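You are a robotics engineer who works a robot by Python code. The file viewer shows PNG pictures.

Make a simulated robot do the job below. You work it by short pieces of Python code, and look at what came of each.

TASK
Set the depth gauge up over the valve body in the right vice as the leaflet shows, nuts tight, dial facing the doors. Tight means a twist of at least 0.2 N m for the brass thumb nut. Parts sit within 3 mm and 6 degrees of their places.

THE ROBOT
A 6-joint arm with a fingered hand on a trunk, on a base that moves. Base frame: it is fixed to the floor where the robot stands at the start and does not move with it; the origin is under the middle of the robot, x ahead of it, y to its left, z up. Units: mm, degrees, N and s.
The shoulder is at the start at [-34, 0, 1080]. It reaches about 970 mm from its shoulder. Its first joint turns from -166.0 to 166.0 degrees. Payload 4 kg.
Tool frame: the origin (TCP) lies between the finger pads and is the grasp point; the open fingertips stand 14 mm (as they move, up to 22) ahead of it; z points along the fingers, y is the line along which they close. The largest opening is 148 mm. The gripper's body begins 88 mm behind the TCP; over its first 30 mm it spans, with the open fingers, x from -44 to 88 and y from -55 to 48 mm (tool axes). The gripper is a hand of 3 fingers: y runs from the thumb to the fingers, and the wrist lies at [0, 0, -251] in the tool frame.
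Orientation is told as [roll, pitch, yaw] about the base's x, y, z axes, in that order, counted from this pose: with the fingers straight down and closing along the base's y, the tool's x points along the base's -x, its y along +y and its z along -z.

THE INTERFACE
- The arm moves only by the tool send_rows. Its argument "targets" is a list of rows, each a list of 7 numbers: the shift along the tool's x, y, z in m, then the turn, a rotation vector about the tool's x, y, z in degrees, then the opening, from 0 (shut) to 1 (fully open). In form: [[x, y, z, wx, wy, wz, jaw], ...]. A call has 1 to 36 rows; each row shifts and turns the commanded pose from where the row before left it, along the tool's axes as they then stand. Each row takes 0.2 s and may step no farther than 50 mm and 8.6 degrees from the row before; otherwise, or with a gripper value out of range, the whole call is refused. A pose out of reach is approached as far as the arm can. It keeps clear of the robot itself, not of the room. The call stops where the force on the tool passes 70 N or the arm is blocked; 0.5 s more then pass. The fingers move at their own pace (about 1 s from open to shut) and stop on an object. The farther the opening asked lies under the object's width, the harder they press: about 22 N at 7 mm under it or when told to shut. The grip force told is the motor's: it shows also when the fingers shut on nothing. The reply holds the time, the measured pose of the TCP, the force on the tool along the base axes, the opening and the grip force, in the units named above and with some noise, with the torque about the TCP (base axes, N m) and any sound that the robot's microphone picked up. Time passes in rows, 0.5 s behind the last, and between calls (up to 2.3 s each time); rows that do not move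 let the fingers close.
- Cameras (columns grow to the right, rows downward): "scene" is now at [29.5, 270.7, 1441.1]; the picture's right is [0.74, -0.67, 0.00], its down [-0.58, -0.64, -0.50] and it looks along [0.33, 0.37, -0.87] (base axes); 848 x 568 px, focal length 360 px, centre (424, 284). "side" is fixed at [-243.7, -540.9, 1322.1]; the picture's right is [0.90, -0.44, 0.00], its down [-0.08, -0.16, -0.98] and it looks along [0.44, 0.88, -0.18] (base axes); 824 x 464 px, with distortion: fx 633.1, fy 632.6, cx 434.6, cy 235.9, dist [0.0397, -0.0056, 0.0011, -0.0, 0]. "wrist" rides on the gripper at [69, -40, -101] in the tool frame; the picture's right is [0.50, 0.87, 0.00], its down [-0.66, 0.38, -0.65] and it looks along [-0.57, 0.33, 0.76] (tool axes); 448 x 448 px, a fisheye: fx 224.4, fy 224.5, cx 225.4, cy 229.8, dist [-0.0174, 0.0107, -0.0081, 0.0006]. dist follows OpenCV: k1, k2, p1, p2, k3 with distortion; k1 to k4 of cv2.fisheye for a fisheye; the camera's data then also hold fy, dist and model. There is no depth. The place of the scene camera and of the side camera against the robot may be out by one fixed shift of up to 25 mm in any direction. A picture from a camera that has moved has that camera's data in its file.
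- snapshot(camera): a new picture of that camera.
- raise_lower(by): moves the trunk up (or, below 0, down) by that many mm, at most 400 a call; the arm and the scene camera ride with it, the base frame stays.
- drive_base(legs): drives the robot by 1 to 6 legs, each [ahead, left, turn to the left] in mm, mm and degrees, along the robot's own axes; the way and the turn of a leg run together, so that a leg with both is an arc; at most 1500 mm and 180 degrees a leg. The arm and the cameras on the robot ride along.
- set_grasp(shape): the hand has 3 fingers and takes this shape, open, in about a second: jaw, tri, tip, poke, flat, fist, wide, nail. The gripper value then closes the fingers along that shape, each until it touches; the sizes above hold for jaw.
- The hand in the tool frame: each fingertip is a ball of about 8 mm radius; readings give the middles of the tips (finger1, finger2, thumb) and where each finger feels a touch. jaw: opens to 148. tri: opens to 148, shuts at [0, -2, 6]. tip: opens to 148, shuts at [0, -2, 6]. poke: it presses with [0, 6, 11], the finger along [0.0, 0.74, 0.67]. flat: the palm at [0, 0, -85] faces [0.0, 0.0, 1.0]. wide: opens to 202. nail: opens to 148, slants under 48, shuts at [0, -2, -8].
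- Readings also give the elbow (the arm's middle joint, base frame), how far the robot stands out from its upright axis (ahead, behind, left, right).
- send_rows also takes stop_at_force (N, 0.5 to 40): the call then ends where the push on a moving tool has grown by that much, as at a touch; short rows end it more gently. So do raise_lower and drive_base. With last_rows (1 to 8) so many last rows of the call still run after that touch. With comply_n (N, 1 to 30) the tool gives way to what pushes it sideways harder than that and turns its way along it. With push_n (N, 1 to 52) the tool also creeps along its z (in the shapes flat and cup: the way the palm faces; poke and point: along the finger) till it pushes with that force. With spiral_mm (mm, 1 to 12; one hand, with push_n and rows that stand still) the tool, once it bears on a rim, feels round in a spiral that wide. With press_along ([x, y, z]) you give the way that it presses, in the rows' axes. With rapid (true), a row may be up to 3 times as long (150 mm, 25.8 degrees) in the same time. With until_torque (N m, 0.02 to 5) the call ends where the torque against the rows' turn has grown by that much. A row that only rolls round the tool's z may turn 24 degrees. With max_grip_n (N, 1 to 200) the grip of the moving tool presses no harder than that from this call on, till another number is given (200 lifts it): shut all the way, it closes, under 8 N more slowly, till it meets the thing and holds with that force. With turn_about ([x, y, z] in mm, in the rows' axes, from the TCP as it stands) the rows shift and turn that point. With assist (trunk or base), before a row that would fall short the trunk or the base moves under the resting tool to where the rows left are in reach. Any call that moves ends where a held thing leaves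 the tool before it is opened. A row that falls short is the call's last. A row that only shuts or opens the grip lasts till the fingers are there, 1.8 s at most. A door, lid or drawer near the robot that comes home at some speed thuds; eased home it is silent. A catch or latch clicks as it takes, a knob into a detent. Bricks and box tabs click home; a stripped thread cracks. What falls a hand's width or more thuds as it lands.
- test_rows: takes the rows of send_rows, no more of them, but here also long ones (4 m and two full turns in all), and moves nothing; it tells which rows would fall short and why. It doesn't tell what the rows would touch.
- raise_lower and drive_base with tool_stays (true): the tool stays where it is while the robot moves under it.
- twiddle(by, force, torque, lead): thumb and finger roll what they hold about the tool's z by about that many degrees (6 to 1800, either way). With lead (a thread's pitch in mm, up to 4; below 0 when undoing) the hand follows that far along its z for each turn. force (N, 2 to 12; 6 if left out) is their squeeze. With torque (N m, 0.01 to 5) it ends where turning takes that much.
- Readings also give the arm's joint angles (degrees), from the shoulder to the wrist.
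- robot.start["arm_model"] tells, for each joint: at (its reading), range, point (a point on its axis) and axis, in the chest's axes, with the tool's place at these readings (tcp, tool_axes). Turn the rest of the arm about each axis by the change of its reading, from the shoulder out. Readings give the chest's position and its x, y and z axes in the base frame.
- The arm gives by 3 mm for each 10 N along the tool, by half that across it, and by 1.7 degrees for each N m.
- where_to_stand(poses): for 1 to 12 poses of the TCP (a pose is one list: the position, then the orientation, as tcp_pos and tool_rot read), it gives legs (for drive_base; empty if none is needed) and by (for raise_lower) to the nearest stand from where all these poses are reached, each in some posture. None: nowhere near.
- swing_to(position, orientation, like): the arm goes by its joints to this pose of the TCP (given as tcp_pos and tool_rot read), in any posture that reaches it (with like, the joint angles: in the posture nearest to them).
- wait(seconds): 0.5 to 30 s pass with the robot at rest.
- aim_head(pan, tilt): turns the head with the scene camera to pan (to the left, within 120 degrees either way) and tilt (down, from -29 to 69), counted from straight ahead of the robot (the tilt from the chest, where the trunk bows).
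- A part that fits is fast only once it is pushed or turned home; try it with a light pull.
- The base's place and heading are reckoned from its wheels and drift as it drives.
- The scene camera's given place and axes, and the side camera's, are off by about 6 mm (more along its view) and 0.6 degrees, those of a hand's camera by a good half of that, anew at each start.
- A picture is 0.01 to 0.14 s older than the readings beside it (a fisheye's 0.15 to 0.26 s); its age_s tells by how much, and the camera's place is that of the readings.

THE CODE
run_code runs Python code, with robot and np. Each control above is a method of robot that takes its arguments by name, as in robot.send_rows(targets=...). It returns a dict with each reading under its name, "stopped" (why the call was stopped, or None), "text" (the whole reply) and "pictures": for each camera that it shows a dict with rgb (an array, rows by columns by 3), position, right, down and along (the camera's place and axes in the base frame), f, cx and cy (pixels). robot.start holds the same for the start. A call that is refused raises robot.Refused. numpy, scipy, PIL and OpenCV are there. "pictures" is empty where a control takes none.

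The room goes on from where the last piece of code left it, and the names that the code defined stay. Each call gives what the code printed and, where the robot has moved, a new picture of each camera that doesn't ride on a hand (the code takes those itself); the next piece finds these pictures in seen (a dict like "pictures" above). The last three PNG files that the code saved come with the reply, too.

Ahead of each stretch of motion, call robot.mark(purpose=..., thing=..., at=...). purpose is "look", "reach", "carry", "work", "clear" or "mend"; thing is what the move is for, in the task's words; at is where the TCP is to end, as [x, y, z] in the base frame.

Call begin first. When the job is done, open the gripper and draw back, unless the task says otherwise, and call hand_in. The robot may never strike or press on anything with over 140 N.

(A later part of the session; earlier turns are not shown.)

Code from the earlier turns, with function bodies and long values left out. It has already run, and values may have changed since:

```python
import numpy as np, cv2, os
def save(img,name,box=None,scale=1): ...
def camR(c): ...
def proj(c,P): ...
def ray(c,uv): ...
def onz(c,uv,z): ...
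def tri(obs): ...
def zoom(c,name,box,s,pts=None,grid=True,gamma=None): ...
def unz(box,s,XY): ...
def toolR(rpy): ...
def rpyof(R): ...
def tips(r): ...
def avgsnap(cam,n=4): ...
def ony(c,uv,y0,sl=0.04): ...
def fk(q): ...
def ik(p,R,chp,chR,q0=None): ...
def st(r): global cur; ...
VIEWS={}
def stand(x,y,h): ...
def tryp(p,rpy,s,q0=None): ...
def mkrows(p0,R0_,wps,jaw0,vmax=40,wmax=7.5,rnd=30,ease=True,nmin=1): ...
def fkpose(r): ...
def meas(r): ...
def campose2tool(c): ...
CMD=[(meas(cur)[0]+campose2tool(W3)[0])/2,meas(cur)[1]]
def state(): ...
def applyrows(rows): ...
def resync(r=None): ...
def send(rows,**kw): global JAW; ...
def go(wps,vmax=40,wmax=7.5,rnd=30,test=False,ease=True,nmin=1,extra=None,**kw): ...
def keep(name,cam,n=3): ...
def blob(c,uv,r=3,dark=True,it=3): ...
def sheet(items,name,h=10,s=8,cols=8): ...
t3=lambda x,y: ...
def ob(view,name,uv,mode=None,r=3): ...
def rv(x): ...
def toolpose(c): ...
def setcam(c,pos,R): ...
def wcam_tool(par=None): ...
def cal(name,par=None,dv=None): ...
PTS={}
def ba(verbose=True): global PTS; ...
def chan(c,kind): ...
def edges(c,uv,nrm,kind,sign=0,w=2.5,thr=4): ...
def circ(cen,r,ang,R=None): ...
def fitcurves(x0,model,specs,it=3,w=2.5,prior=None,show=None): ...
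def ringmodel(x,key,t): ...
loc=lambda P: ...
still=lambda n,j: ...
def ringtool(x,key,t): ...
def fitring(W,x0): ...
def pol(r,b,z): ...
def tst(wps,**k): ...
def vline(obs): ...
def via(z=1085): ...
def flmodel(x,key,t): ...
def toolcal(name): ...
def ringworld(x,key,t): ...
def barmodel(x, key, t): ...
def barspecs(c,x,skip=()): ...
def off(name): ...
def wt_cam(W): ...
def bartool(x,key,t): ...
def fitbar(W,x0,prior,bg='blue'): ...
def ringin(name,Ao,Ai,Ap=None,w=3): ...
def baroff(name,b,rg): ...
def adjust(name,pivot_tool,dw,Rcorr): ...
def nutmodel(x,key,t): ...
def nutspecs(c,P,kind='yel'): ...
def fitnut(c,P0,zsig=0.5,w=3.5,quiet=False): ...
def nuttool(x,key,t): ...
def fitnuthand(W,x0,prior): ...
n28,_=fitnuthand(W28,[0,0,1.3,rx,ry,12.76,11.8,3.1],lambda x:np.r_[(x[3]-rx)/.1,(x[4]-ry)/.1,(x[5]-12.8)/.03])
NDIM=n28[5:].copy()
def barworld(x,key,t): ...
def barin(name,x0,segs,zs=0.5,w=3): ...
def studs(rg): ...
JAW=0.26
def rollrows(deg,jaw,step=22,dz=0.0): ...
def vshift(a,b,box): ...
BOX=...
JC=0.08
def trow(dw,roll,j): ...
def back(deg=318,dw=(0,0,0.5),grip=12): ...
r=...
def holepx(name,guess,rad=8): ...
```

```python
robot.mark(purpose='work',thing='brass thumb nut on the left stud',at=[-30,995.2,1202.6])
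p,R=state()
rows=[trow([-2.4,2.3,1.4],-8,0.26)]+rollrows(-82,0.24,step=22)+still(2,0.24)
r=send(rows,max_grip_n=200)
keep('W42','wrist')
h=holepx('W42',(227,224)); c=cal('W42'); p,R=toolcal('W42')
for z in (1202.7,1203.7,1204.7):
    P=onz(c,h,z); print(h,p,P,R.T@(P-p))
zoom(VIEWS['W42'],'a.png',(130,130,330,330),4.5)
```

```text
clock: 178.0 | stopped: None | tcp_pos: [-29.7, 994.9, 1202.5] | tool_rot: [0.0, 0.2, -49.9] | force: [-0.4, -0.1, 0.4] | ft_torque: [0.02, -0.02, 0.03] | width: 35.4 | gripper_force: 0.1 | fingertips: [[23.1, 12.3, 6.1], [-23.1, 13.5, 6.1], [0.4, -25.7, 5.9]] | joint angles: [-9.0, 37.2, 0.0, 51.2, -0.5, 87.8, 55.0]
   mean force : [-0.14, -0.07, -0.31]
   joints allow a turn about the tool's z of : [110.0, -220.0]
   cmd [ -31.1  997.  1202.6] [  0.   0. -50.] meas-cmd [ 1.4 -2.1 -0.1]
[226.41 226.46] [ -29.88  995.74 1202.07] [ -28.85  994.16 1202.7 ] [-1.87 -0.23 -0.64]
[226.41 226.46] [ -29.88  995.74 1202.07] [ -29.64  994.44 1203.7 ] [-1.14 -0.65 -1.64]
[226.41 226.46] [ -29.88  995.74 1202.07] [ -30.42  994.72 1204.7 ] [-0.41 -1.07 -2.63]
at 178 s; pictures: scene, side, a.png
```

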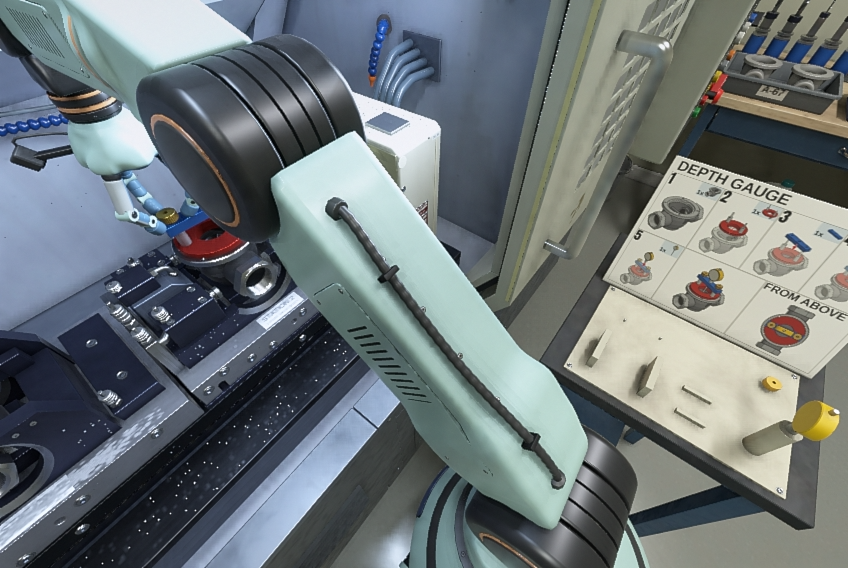

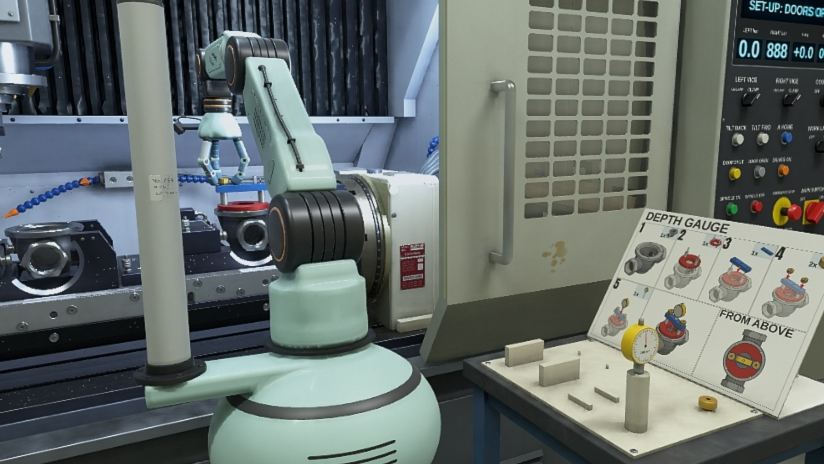

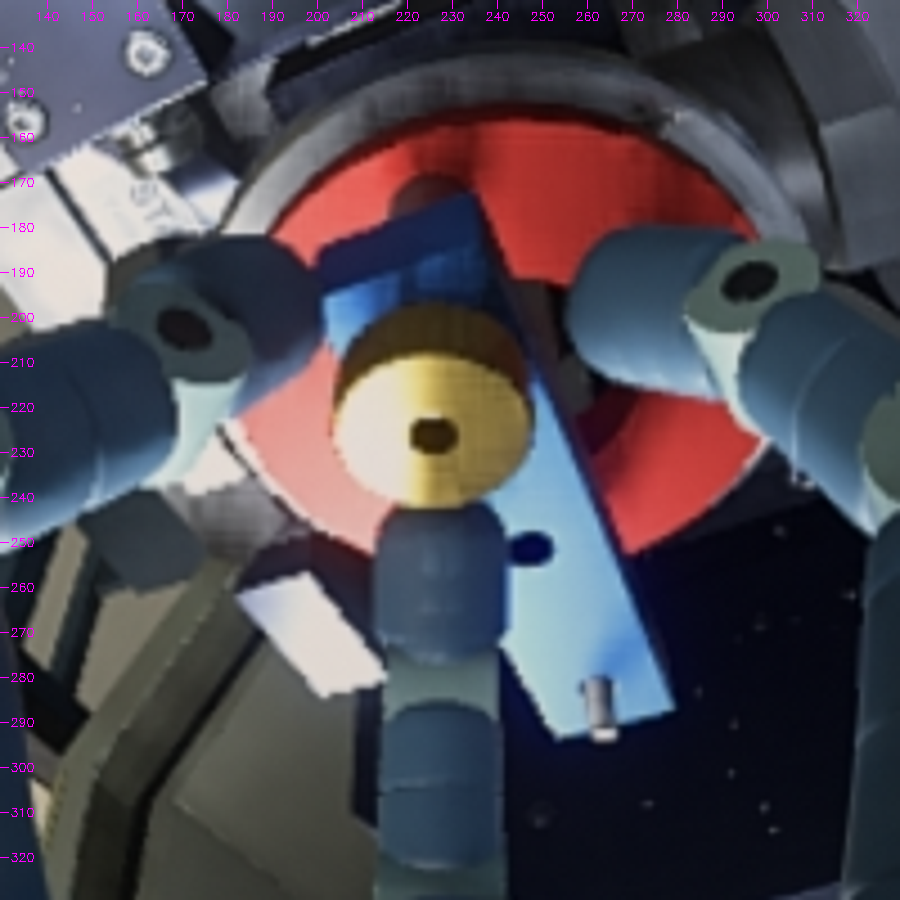

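```python
JT=0.125
r=send([trow([0,-0.9,0],0,0.24),[0,0,0,0,0,0,JT]]+still(2,JT))
keep('W43','wrist')
print(holepx('W43',(227,226)))
zoom(VIEWS['W43'],'a.png',(130,130,330,330),4.5)
```

```text
clock: 180.0 | stopped: None | tcp_pos: [-30.2, 995.5, 1202.3] | tool_rot: [0.0, 0.1, -50.2] | force: [-0.7, -1.0, -0.5] | ft_torque: [0.02, 0.0, -0.01] | width: 23.1 | gripper_force: 14.2 | fingertips: [[15.9, 9.0, 5.7], [-16.0, 9.0, 6.4], [0.1, -17.8, 4.7]] | joint angles: [-9.0, 37.0, 0.0, 51.6, -0.5, 87.7, 55.2]
   mean force : [0.23, -0.58, -0.04]
   touch : [[10.9, 6.8, 5.3], [-11.1, 6.9, 6.4], [-0.2, -13.2, 5.4]]
   joints allow a turn about the tool's z of : [110.0, -220.0]
   cmd [ -31.1  996.1 1202.6] [  0.   0. -50.] meas-cmd [ 0.9 -0.6 -0.3]
[228.17 226.16]
at 180 s; pictures: scene, side, a.png
```

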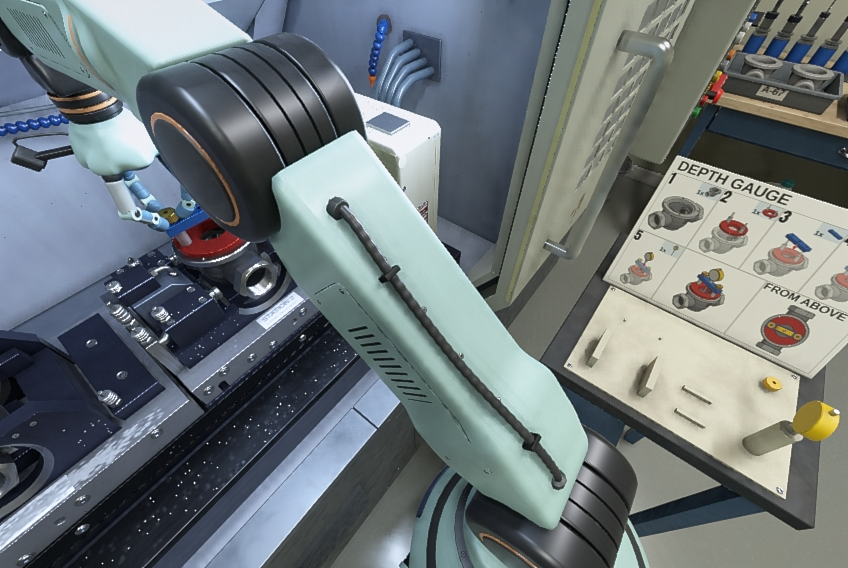

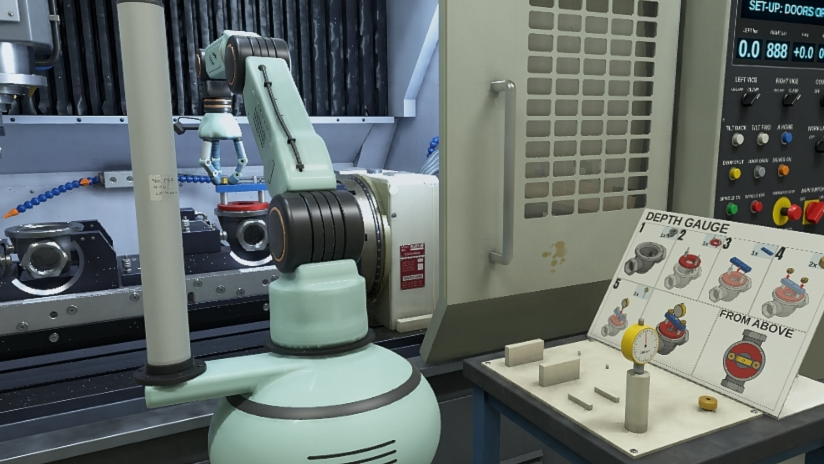

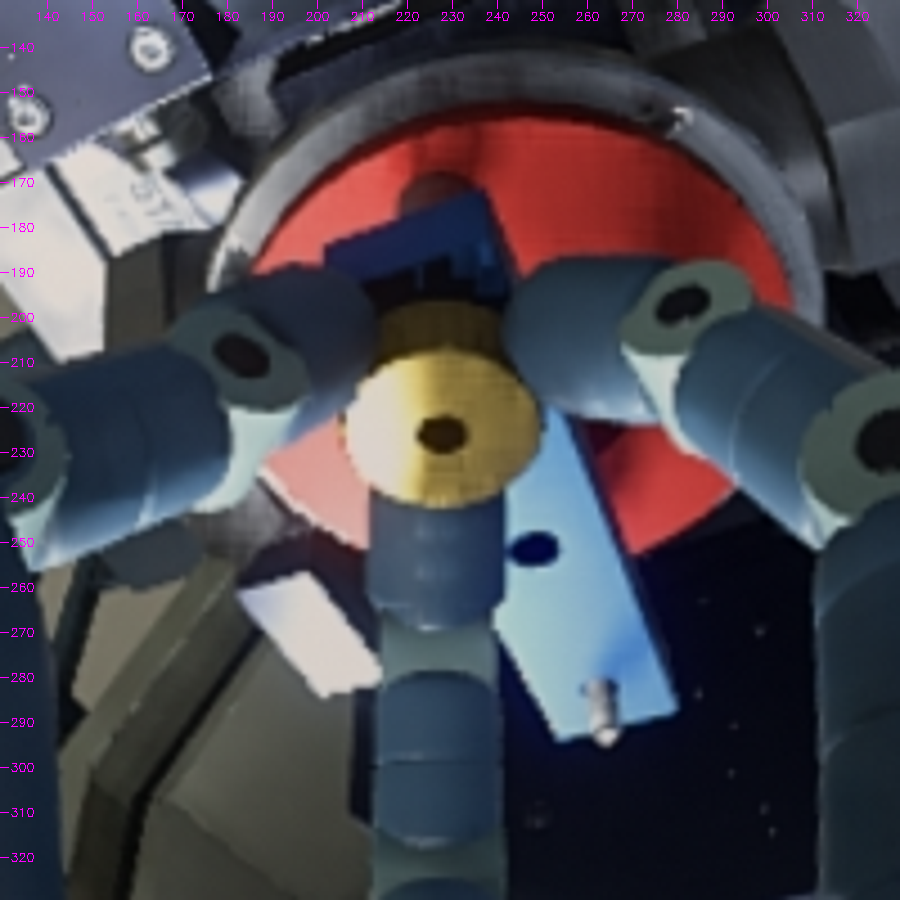

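```python
JT=0.10
r=send([[0,0,0.0005,0,0,0,JT]]+still(1,JT)+rollrows(30,JT,step=4),until_torque=0.28)
keep('W44','wrist'); keep('D44','side')
print(holepx('W44',(227,226)))
print({k:vshift('D34','D44',b) for k,b in BOX.items()})
zoom(VIEWS['W44'],'a.png',(130,130,330,330),4.5)
```

```text
clock: 182.8 | stopped: stopped in row 10: the torque grew by the amount asked; the commanded pose is now the measured one | tcp_pos: [-29.0, 994.9, 1200.7] | tool_rot: [-0.2, -0.1, -76.6] | force: [-0.2, 0.6, -0.4] | ft_torque: [-0.01, 0.02, 0.34] | width: 23.8 | gripper_force: 22.2 | fingertips: [[16.8, 5.0, 4.9], [-13.5, 11.9, 4.7], [-0.3, -16.7, 5.0]] | joint angles: [-8.9, 37.1, 0.0, 51.5, -0.3, 87.7, 81.7]
   touch : [[12.4, 4.8, 4.7], [-10.4, 9.3, 5.3], [0.6, -13.0, 4.9]]
   joints allow a turn about the tool's z of : [90.0, -250.0]
   stopped in row 10 : the torque grew by the amount asked; the commanded pose is now the measured one
   resynced [ -29.26  994.63 1200.74]
[227.71 226.83]
{'bridgeL': np.float64(-0.04), 'bridgeR': np.float64(0.02), 'ringL': np.float64(0.16), 'ringLb': np.float64(0.0), 'ringR': np.float64(0.02), 'flange': np.float64(0.0)}
at 183 s; pictures: scene, side, a.png
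```

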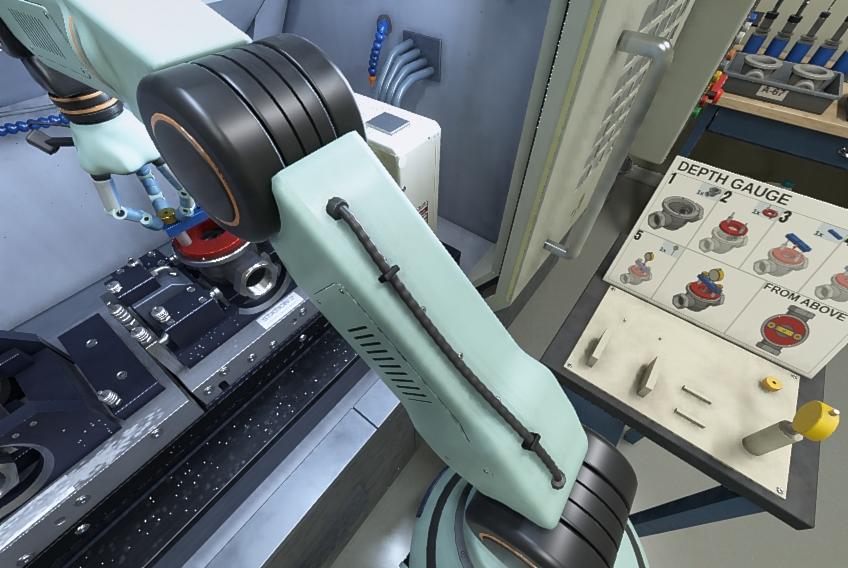

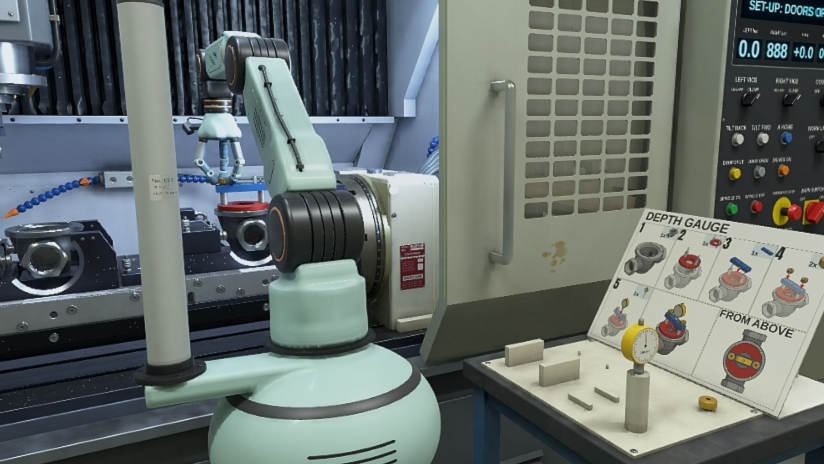

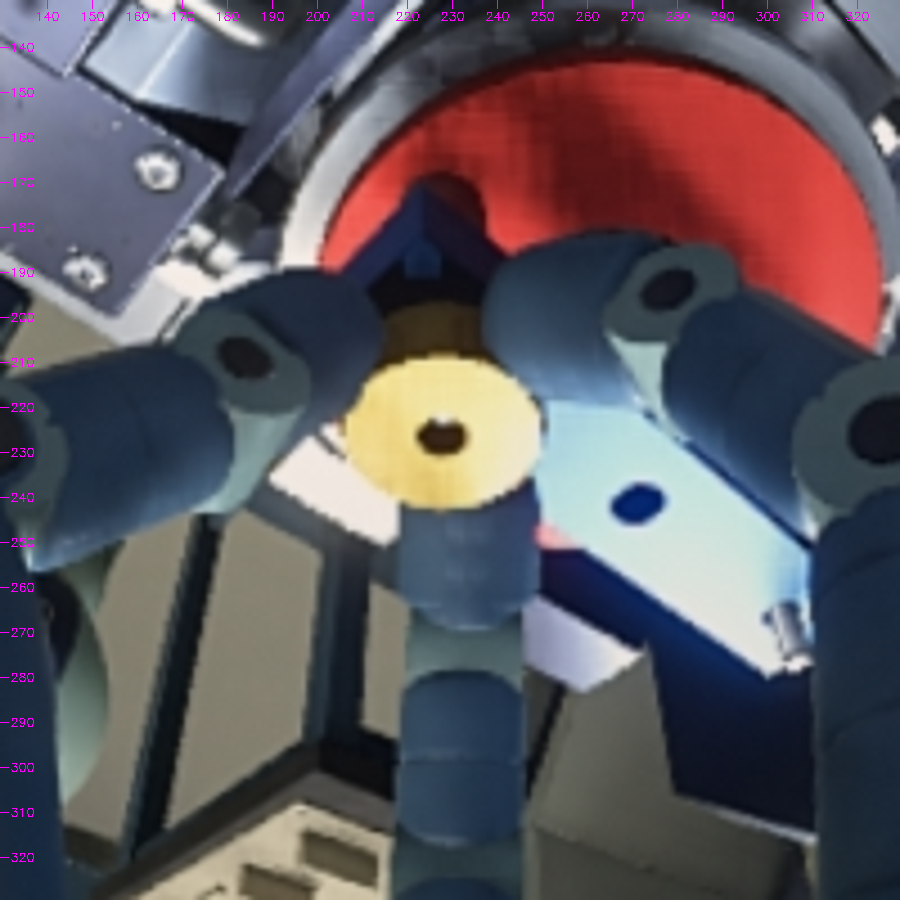

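```python
robot.mark(purpose='clear',thing='brass thumb nut on the left stud',at=[-29,992,1240])
r=send([[0,0,0,0,0,0,0.26]])
wps=[((-29,994,1238),(0,0,-74),0.26),((-5,900,1240),(0,0,-62)),(pol(370,80,1190),(0,0,-45)),(pol(280,58,1105),(0,0,-40)),(pol(255,32,1085),(0,0,-48)),(pol(290,10,1080),(0,0,-60)),((500,290,1030),(0,0,-80)),((566,116,950),(0,0,-87))]
print(tst(wps,vmax=45,rnd=50))
keep('W45','wrist'); keep('D45','side')
zoom(VIEWS['W45'],'a.png',(130,130,330,330),4.5)
zoom(VIEWS['D45'],'b.png',(205,168,270,220),9)
```

```text
clock: 183.9 | stopped: None | tcp_pos: [-28.9, 994.9, 1201.1] | tool_rot: [-0.3, 0.0, -77.2] | force: [0.8, 0.5, -0.4] | ft_torque: [0.01, 0.01, 0.02] | width: 37.7 | gripper_force: 0.1 | fingertips: [[23.9, 13.3, 5.7], [-24.2, 13.6, 6.4], [-0.3, -26.9, 5.6]] | joint angles: [-8.9, 37.1, 0.0, 51.5, -0.4, 87.8, 82.2]
   mean force : [-0.02, -0.24, -0.31]
   joints allow a turn about the tool's z of : [90.0, -250.0]
   cmd [ -29.26  994.63 1200.74] [ -0.21  -0.02 -76.61] meas-cmd [0.36 0.27 0.36]
(29, 'every row is in reach')
at 184 s; pictures: scene, side, a.png, b.png
```

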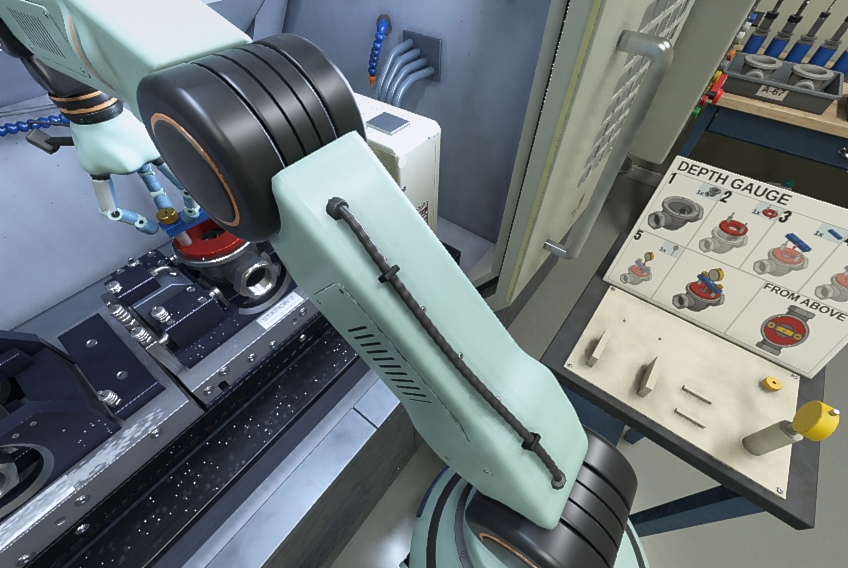

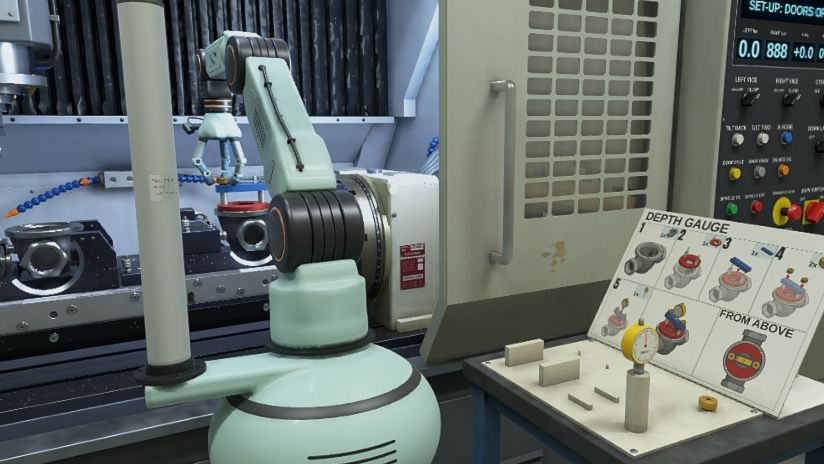

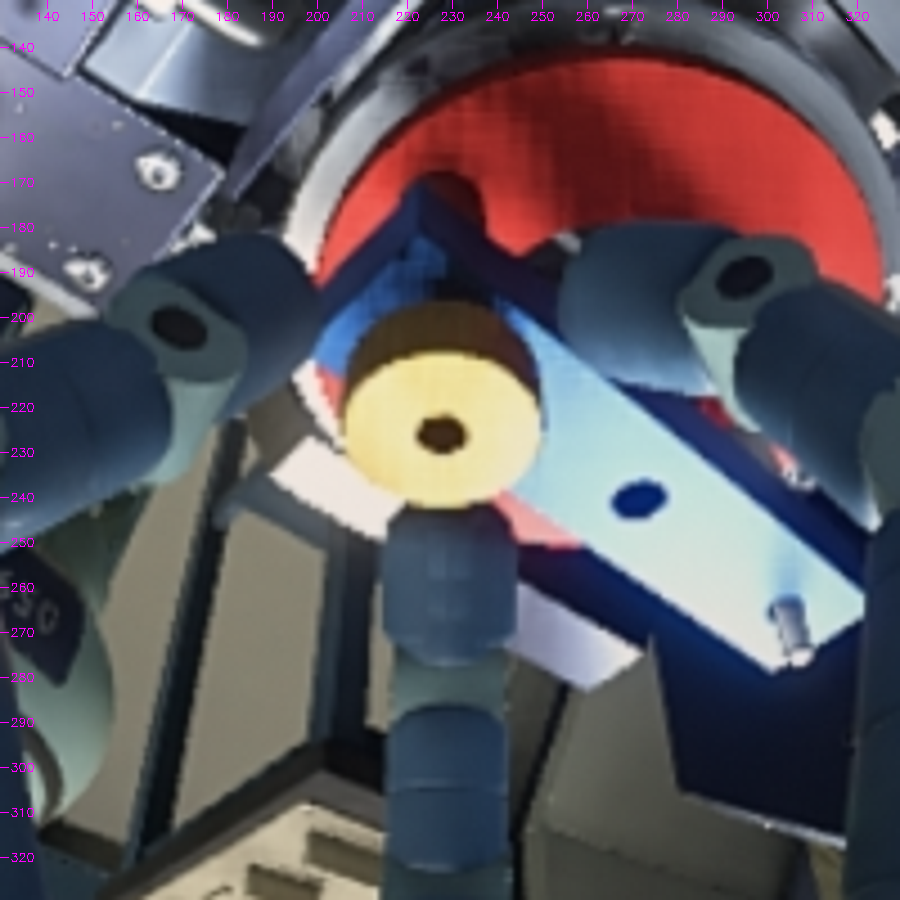

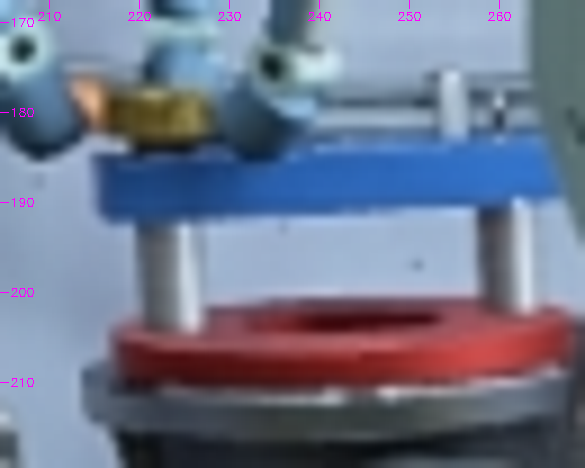

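```python
def preview(wps,vmax=45,wmax=7.5,rnd=50,ease=True):
    p,R=state(); W=[]
    for w in wps:
        Rw=w[1] if (w[1] is not None and np.shape(w[1])==(3,3)) else (toolR(w[1]) if w[1] is not None else (W[-1][1] if W else R))
        W.append((w[0],Rw,w[2] if len(w)>2 and w[2] is not None else (W[-1][2] if W else JAW)))
    rows=mkrows(p,R,W,JAW,vmax,wmax,rnd,ease,1); out=[]
    for q in rows:
        p=p+R@np.array(q[:3])*1000; R=R@rv(q[3:6]); out.append(np.r_[p,rpyof(R),q[6]])
    return np.array(out)
wps[0]=((-29.2,994.6,1248),(0,0,-76),0.26)
print(preview(wps).round(1))
```

```text
[[ -29.2  994.6 1216.1   -0.1   -0.   -76.4    0.3]
 [ -27.6  988.4 1242.     0.     0.   -75.9    0.3]
 [ -18.1  951.4 1244.3    0.     0.   -69.6    0.3]
 [  -5.4  910.1 1239.3    0.     0.   -63.3    0.3]
 [  11.9  871.4 1230.7    0.     0.   -58.9    0.3]
 [  32.8  834.7 1219.4    0.     0.   -55.     0.3]
 [  53.9  798.1 1207.9    0.     0.   -51.1    0.3]
 [  75.1  761.9 1195.6    0.     0.   -47.2    0.3]
 [  96.3  727.5 1179.4    0.     0.   -44.4    0.3]
 [ 117.4  695.1 1159.     0.     0.   -43.2    0.3]
 [ 138.5  663.2 1137.7    0.     0.   -41.9    0.3]
 [ 159.9  631.  1117.5    0.     0.   -40.7    0.3]
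 [ 182.4  597.1 1103.1    0.     0.   -41.3    0.3]
 [ 206.   561.5 1094.6    0.     0.   -44.1    0.3]
 [ 230.4  525.7 1088.3    0.     0.   -47.     0.3]
 [ 256.5  490.9 1084.     0.     0.   -51.     0.3]
 [ 284.1  457.  1081.6    0.     0.   -55.8    0.3]
 [ 314.2  426.2 1077.2    0.     0.   -60.5    0.3]
 [ 347.4  399.2 1069.7    0.     0.   -64.1    0.3]
 [ 382.3  374.2 1060.7    0.     0.   -67.7    0.3]
 [ 417.1  349.3 1051.6    0.     0.   -71.4    0.3]
 [ 452.   324.4 1042.5    0.     0.   -75.     0.3]
 [ 484.2  297.8 1032.4    0.     0.   -78.6    0.3]
 [ 507.7  265.8 1018.7    0.     0.   -80.9    0.3]
 [ 523.2  228.9 1001.9    0.     0.   -82.5    0.3]
 [ 537.4  191.3  984.6    0.     0.   -84.     0.3]
 [ 551.7  153.6  967.3    0.     0.   -85.5    0.3]
 [ 561.7  127.3  955.2    0.     0.   -86.5    0.3]
 [ 566.   116.   950.     0.     0.   -87.     0.3]]
at 184 s; pictures: none, as the robot has not moved
```

```python
robot.mark(purpose='reach',thing='second brass thumb nut',at=[566,116,945])
wps[-1]=((567,114.5,945),(0,0,-87),0.26)
r=go(wps,vmax=45,rnd=50,extra=still(2,0.26))
keep('W46','wrist'); keep('D46','side'); keep('S46','scene')
c=cal('W46'); print(off('W46'), PTS['nB'], proj(c,np.array([PTS['nB']])))
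zoom(c,'a.png',(0,0,448,448),2,pts=proj(c,np.array([PTS['nB']])))
zoom(VIEWS['D46'],'b.png',(205,160,285,220),9)
```

```text
clock: 190.2 | stopped: None | tcp_pos: [553.7, 107.3, 946.4] | tool_rot: [0.0, 0.4, -87.8] | force: [-0.1, 0.0, 0.3] | ft_torque: [0.0, 0.0, -0.01] | width: 37.6 | gripper_force: 0.1 | fingertips: [[23.9, 13.3, 5.7], [-24.2, 13.6, 6.4], [-0.3, -26.9, 5.6]] | joint angles: [113.1, 50.3, 0.0, 80.7, 4.7, 50.9, -32.4]
   mean force : [0.03, -0.31, -0.37]
   joints allow a turn about the tool's z of : [200.0, -140.0]
   cmd [567.  114.5 945. ] [  0.   0. -87.] meas-cmd [-13.3  -7.2   1.4]
[-12.66  -6.94   1.4 ] [567.48 113.4  903.77] [[247.05 189.81]]
at 190 s; pictures: scene, side, a.png, b.png
```

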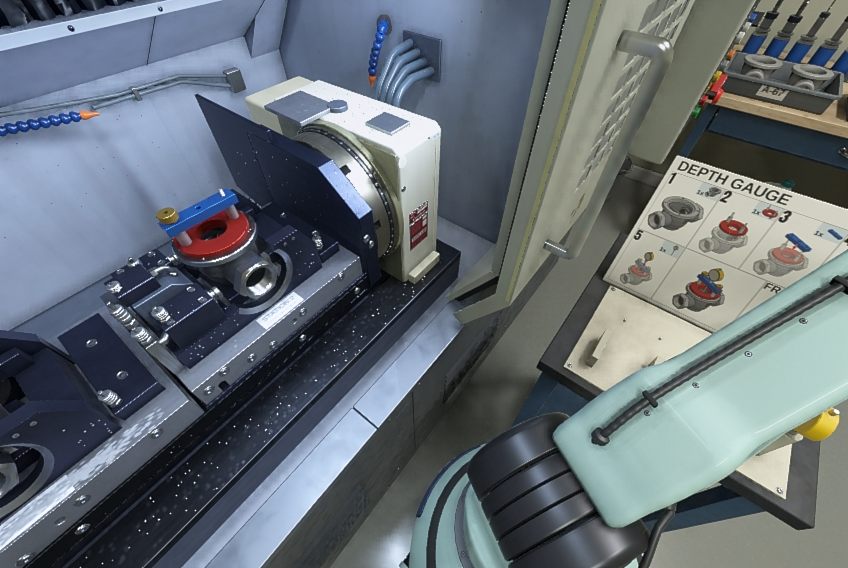

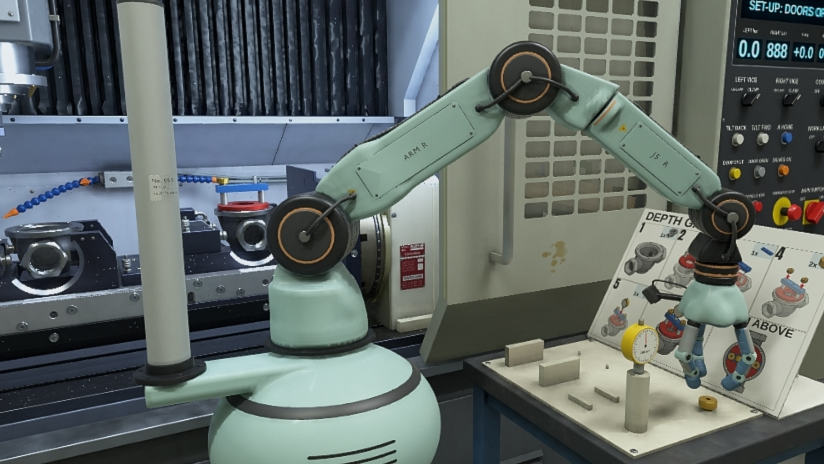

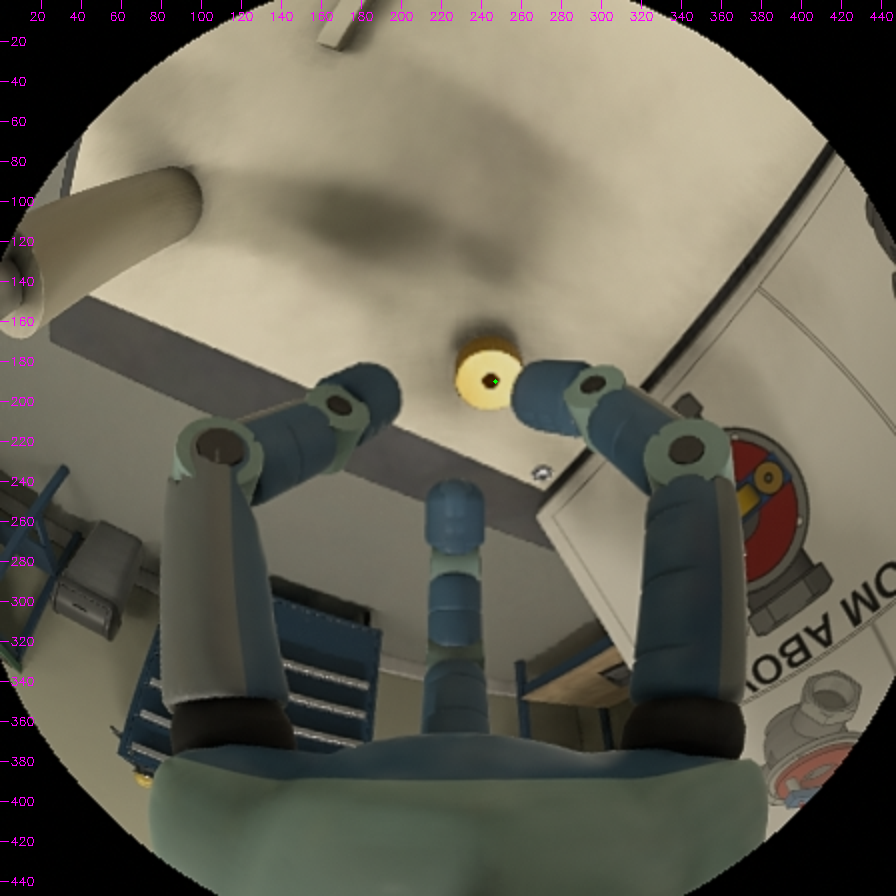

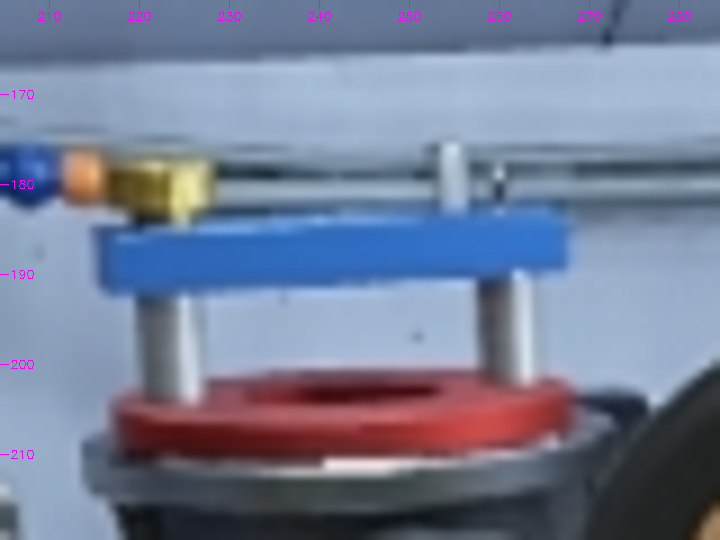

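```python
Rz=rv([0,0,-0.78]); p0=np.array([-29.26,994.63,1200.74])
CMD[0]=p0+Rz@(CMD[0]-p0); CMD[1]=Rz@CMD[1]
print(CMD[0],rpyof(CMD[1]),toolcal('W46')[0],rpyof(toolcal('W46')[1]))
h=holepx('W46',(244.5,190),6); P=onz(c,h,903.7); print(h,P)
x=fitnut(c,P); print(x)
zoom(c,'a.png',(210,155,290,225),10,pts=proj(c,np.vstack([circ(x[:3],x[3],np.linspace(0,2*np.pi,24)),circ(x[:3]-[0,0,x[4]],x[3],np.linspace(0,2*np.pi,24))])))
```

```text
[554.96 106.46 945.  ] [  0.     0.   -87.78] [554.34 107.56 946.4 ] [ -0.06   0.37 -87.71]
[244.85 190.05] [566.26 112.31 903.7 ]
fit [566.17 112.46 904.06  12.8   11.77   3.11] +- [0.22 0.25 0.55 0.05 0.2  0.06] ['11:0.08', '13:0.03', '24:0.13', '14:0.11']
[566.17 112.46 904.06  12.8   11.77   3.11]
at 190 s; pictures: a.png
```

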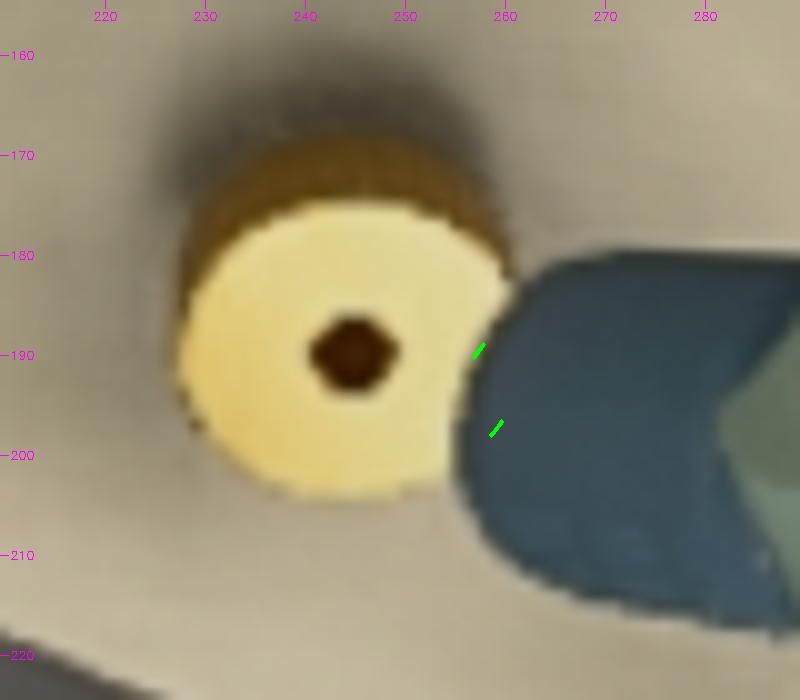

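```python
robot.mark(purpose='reach',thing='second brass thumb nut',at=[566.2,112.4,904])
r=go([((566.6,111.6,927),(0,0,-87.8)),((566.6,111.6,903.0),(0,0,-87.8))],vmax=14,rnd=10,extra=still(2,0.26))
keep('W47','wrist'); c=cal('W47'); p,R=toolcal('W47')
h=holepx('W47',(227,222)); P=onz(c,h,904); print(h,P,p,R.T@(P-p))
zoom(c,'a.png',(130,130,330,330),4.5)
```

```text
clock: 191.7 | stopped: None | tcp_pos: [566.7, 111.7, 902.9] | tool_rot: [0.0, 0.3, -87.8] | force: [0.0, 0.1, 0.0] | ft_torque: [0.02, -0.02, 0.0] | width: 37.6 | gripper_force: 0.1 | fingertips: [[23.9, 13.3, 5.7], [-24.2, 13.6, 6.4], [-0.3, -26.9, 5.6]] | joint angles: [111.9, 55.3, 0.0, 78.5, 4.9, 47.9, -31.5]
   mean force : [-0.09, 0.3, -0.22]
   joints allow a turn about the tool's z of : [200.0, -140.0]
   cmd [566.6 111.6 903. ] [  0.    0.  -87.8] meas-cmd [ 0.1  0.1 -0.1]
[227.27 222.75] [565.25 113.12 904.  ] [566.53 112.32 903.27] [ 0.86 -1.24 -0.72]
at 192 s; pictures: scene, side, a.png
```

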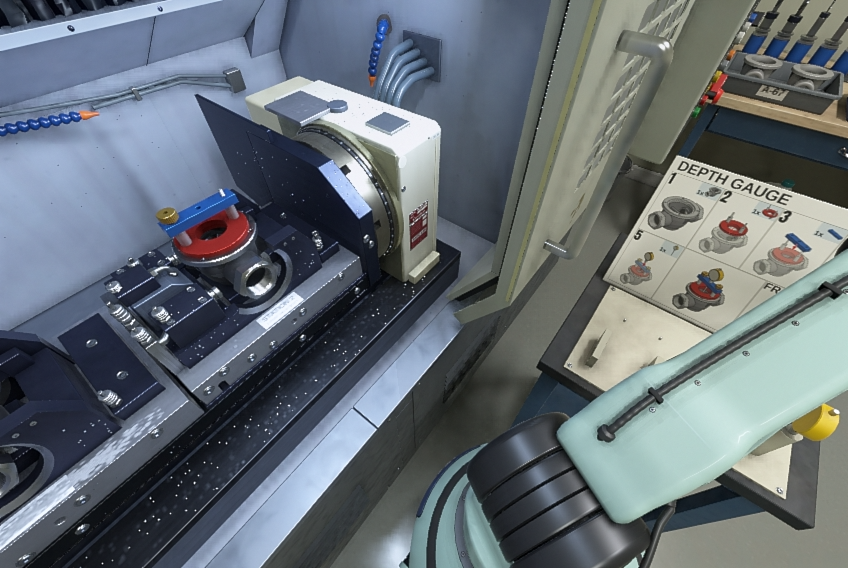

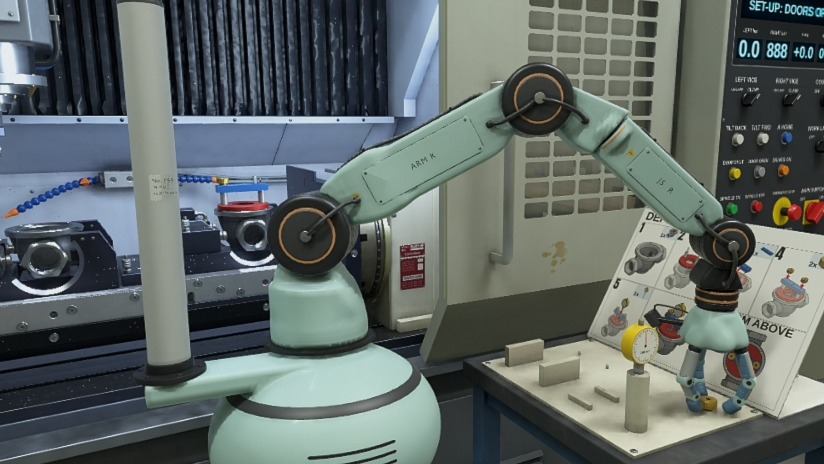

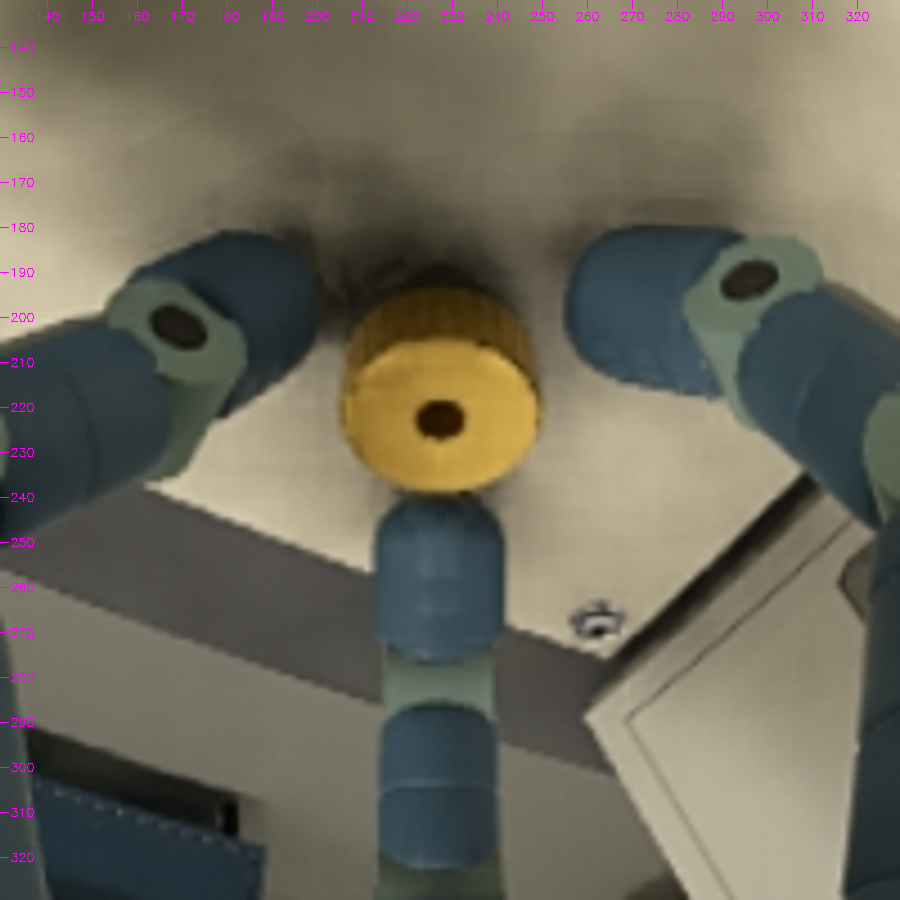

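```python
JG=0.13
r=send([[0,0,0,0,0,0,JG]]+still(2,JG),max_grip_n=200)
keep('W48','wrist'); c=cal('W48'); p,R=toolcal('W48')
h=holepx('W48',(227,224)); P=onz(c,h,904); print(h,P,p,R.T@(P-p))
zoom(c,'a.png',(130,130,330,330),4.5)
print(n28)
```

```text
clock: 193.4 | stopped: None | tcp_pos: [566.7, 111.6, 903.0] | tool_rot: [0.0, 0.3, -87.8] | force: [-0.2, -0.3, 0.2] | ft_torque: [0.04, 0.05, -0.02] | width: 23.9 | gripper_force: 12.0 | fingertips: [[16.2, 9.4, 5.3], [-16.3, 9.3, 4.6], [-0.5, -18.7, 5.3]] | joint angles: [111.9, 55.3, 0.0, 78.5, 4.9, 47.9, -31.5]
   mean force : [0.16, -0.09, -0.07]
   touch : [[11.9, 7.0, 5.2], [-10.9, 6.2, 4.8], [0.4, -13.9, 4.5]]
   joints allow a turn about the tool's z of : [200.0, -140.0]
   cmd [566.6 111.6 903. ] [  0.    0.  -87.8] meas-cmd [0.1 0.  0. ]
[227.9  224.25] [566.2  112.23 904.  ] [566.54 112.21 903.33] [ 0.03 -0.34 -0.67]
[-0.27 -0.51  1.35  0.05  0.   12.8  12.28  3.21]
at 193 s; pictures: scene, side, a.png
```

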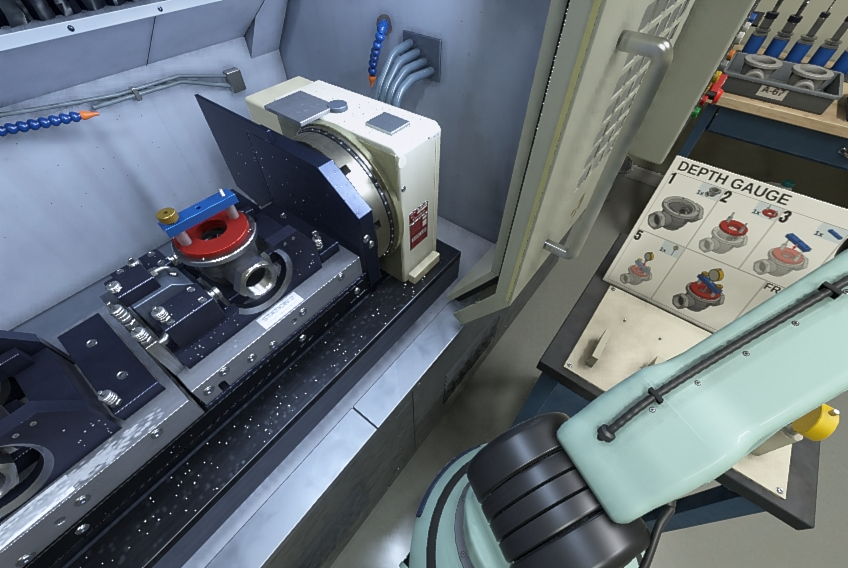

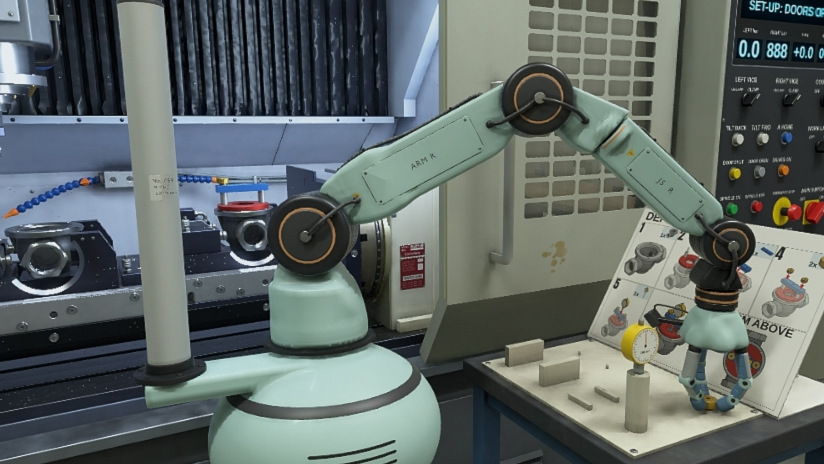

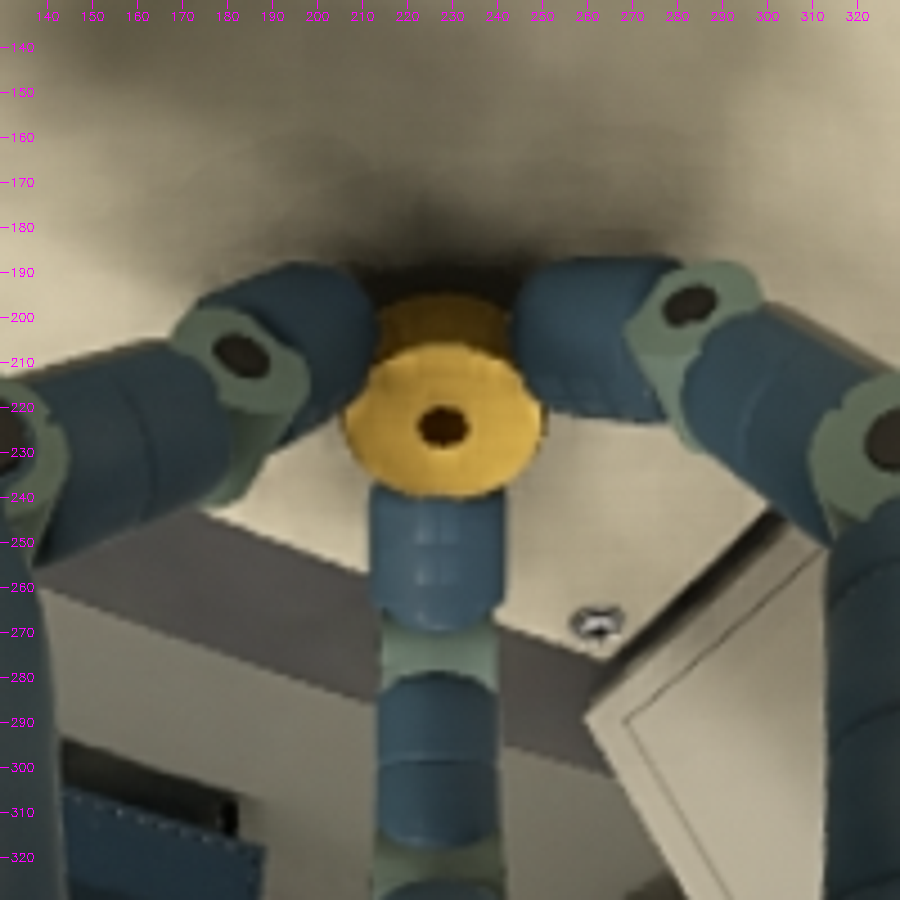

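```python
wps=[((566,114,945),(0,0,-87)),((500,290,1030),(0,0,-72)),(pol(290,10,1080),(0,0,-52)),(pol(255,32,1085),(0,0,-38)),(pol(280,58,1105),(0,0,-22)),(pol(370,80,1190),(0,0,4)),((58,900,1238),(0,0,36)),((56.5,999.5,1232),(0,0,75))]
print(tst(wps,vmax=44,wmax=8.3,rnd=50))
pv=preview(wps,vmax=44,wmax=8.3,rnd=50); print(pv[[0,1,2,3,-6,-5,-4,-3,-2,-1]].round(1))
```

```text
(31, 'every row is in reach')
[[ 566.4  112.5  918.3    0.     0.   -87.5    0.1]
 [ 563.2  121.3  946.     0.     0.   -86.6    0.1]
 [ 550.   156.6  965.6    0.     0.   -83.4    0.1]
 [ 536.   193.9  983.6    0.     0.   -80.2    0.1]
 [  58.   914.4 1236.6    0.     0.    42.     0.1]
 [  57.5  936.3 1235.8    0.     0.    50.2    0.1]
 [  57.1  957.3 1234.5    0.     0.    58.5    0.1]
 [  56.8  978.4 1233.3    0.     0.    66.7    0.1]
 [  56.6  993.2 1232.4    0.     0.    72.5    0.1]
 [  56.5  999.5 1232.     0.     0.    75.     0.1]]
at 193 s; pictures: scene, side
```

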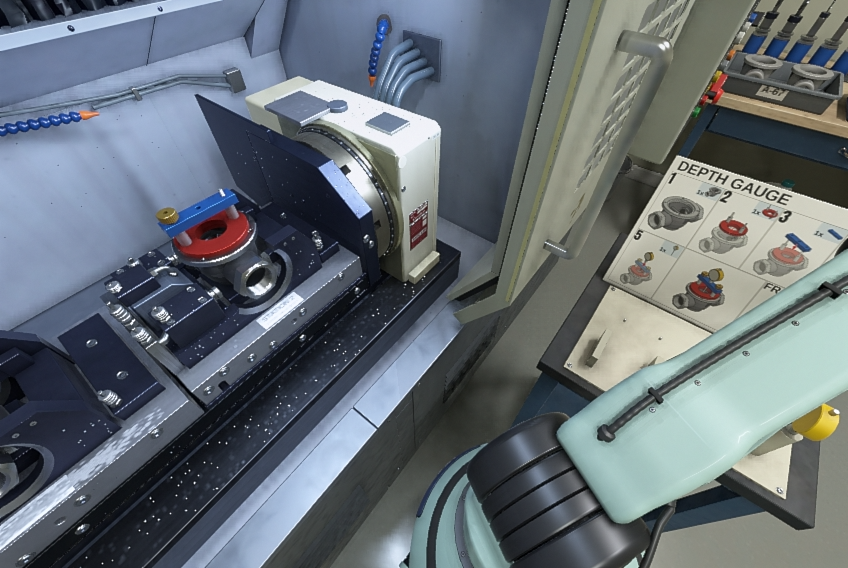

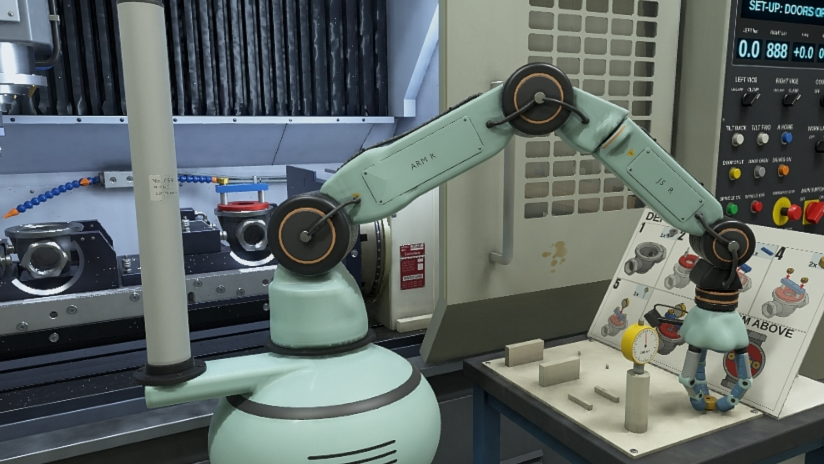

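```python
robot.mark(purpose='carry',thing='second brass thumb nut',at=[56.5,999.5,1232])
r=go(wps,vmax=44,wmax=8.3,rnd=50,extra=still(2,JG))
keep('W49','wrist'); keep('D49','side'); keep('S49','scene'); c=cal('W49'); p,R=toolcal('W49')
print(off('W49'),rpyof(R),holepx('W49',(228,224)))
zoom(c,'a.png',(130,110,330,310),4.5,pts=proj(c,np.array([[56,999.3,1197.3],[56,999.3,1186.7],[12.5,997.3,1186.7],[-29.8,994.8,1203]])))
```

```text
clock: 200.8 | stopped: None | tcp_pos: [55.6, 998.1, 1234.1] | tool_rot: [-0.1, 0.0, 75.1] | force: [1.1, -0.4, -0.8] | ft_torque: [0.0, 0.03, 0.01] | width: 23.8 | gripper_force: 15.5 | fingertips: [[16.4, 10.1, 5.0], [-14.5, 8.8, 5.1], [-0.1, -16.4, 4.5]] | joint angles: [-0.9, 39.2, 0.0, 42.3, -0.2, 94.8, -78.2]
   mean force : [-0.05, 0.18, -0.75]
   touch : [[12.2, 8.1, 5.0], [-11.6, 7.3, 4.6], [-0.2, -10.5, 4.9]]
   joints allow a turn about the tool's z of : [250.0, -90.0]
   cmd [  56.5  999.5 1232. ] [ 0.  0. 75.] meas-cmd [-0.9 -1.4  2.1]
[-1.27 -0.38  1.81] [-0.09  0.01 75.16] [228.92 226.13]
at 201 s; pictures: scene, side, a.png
```

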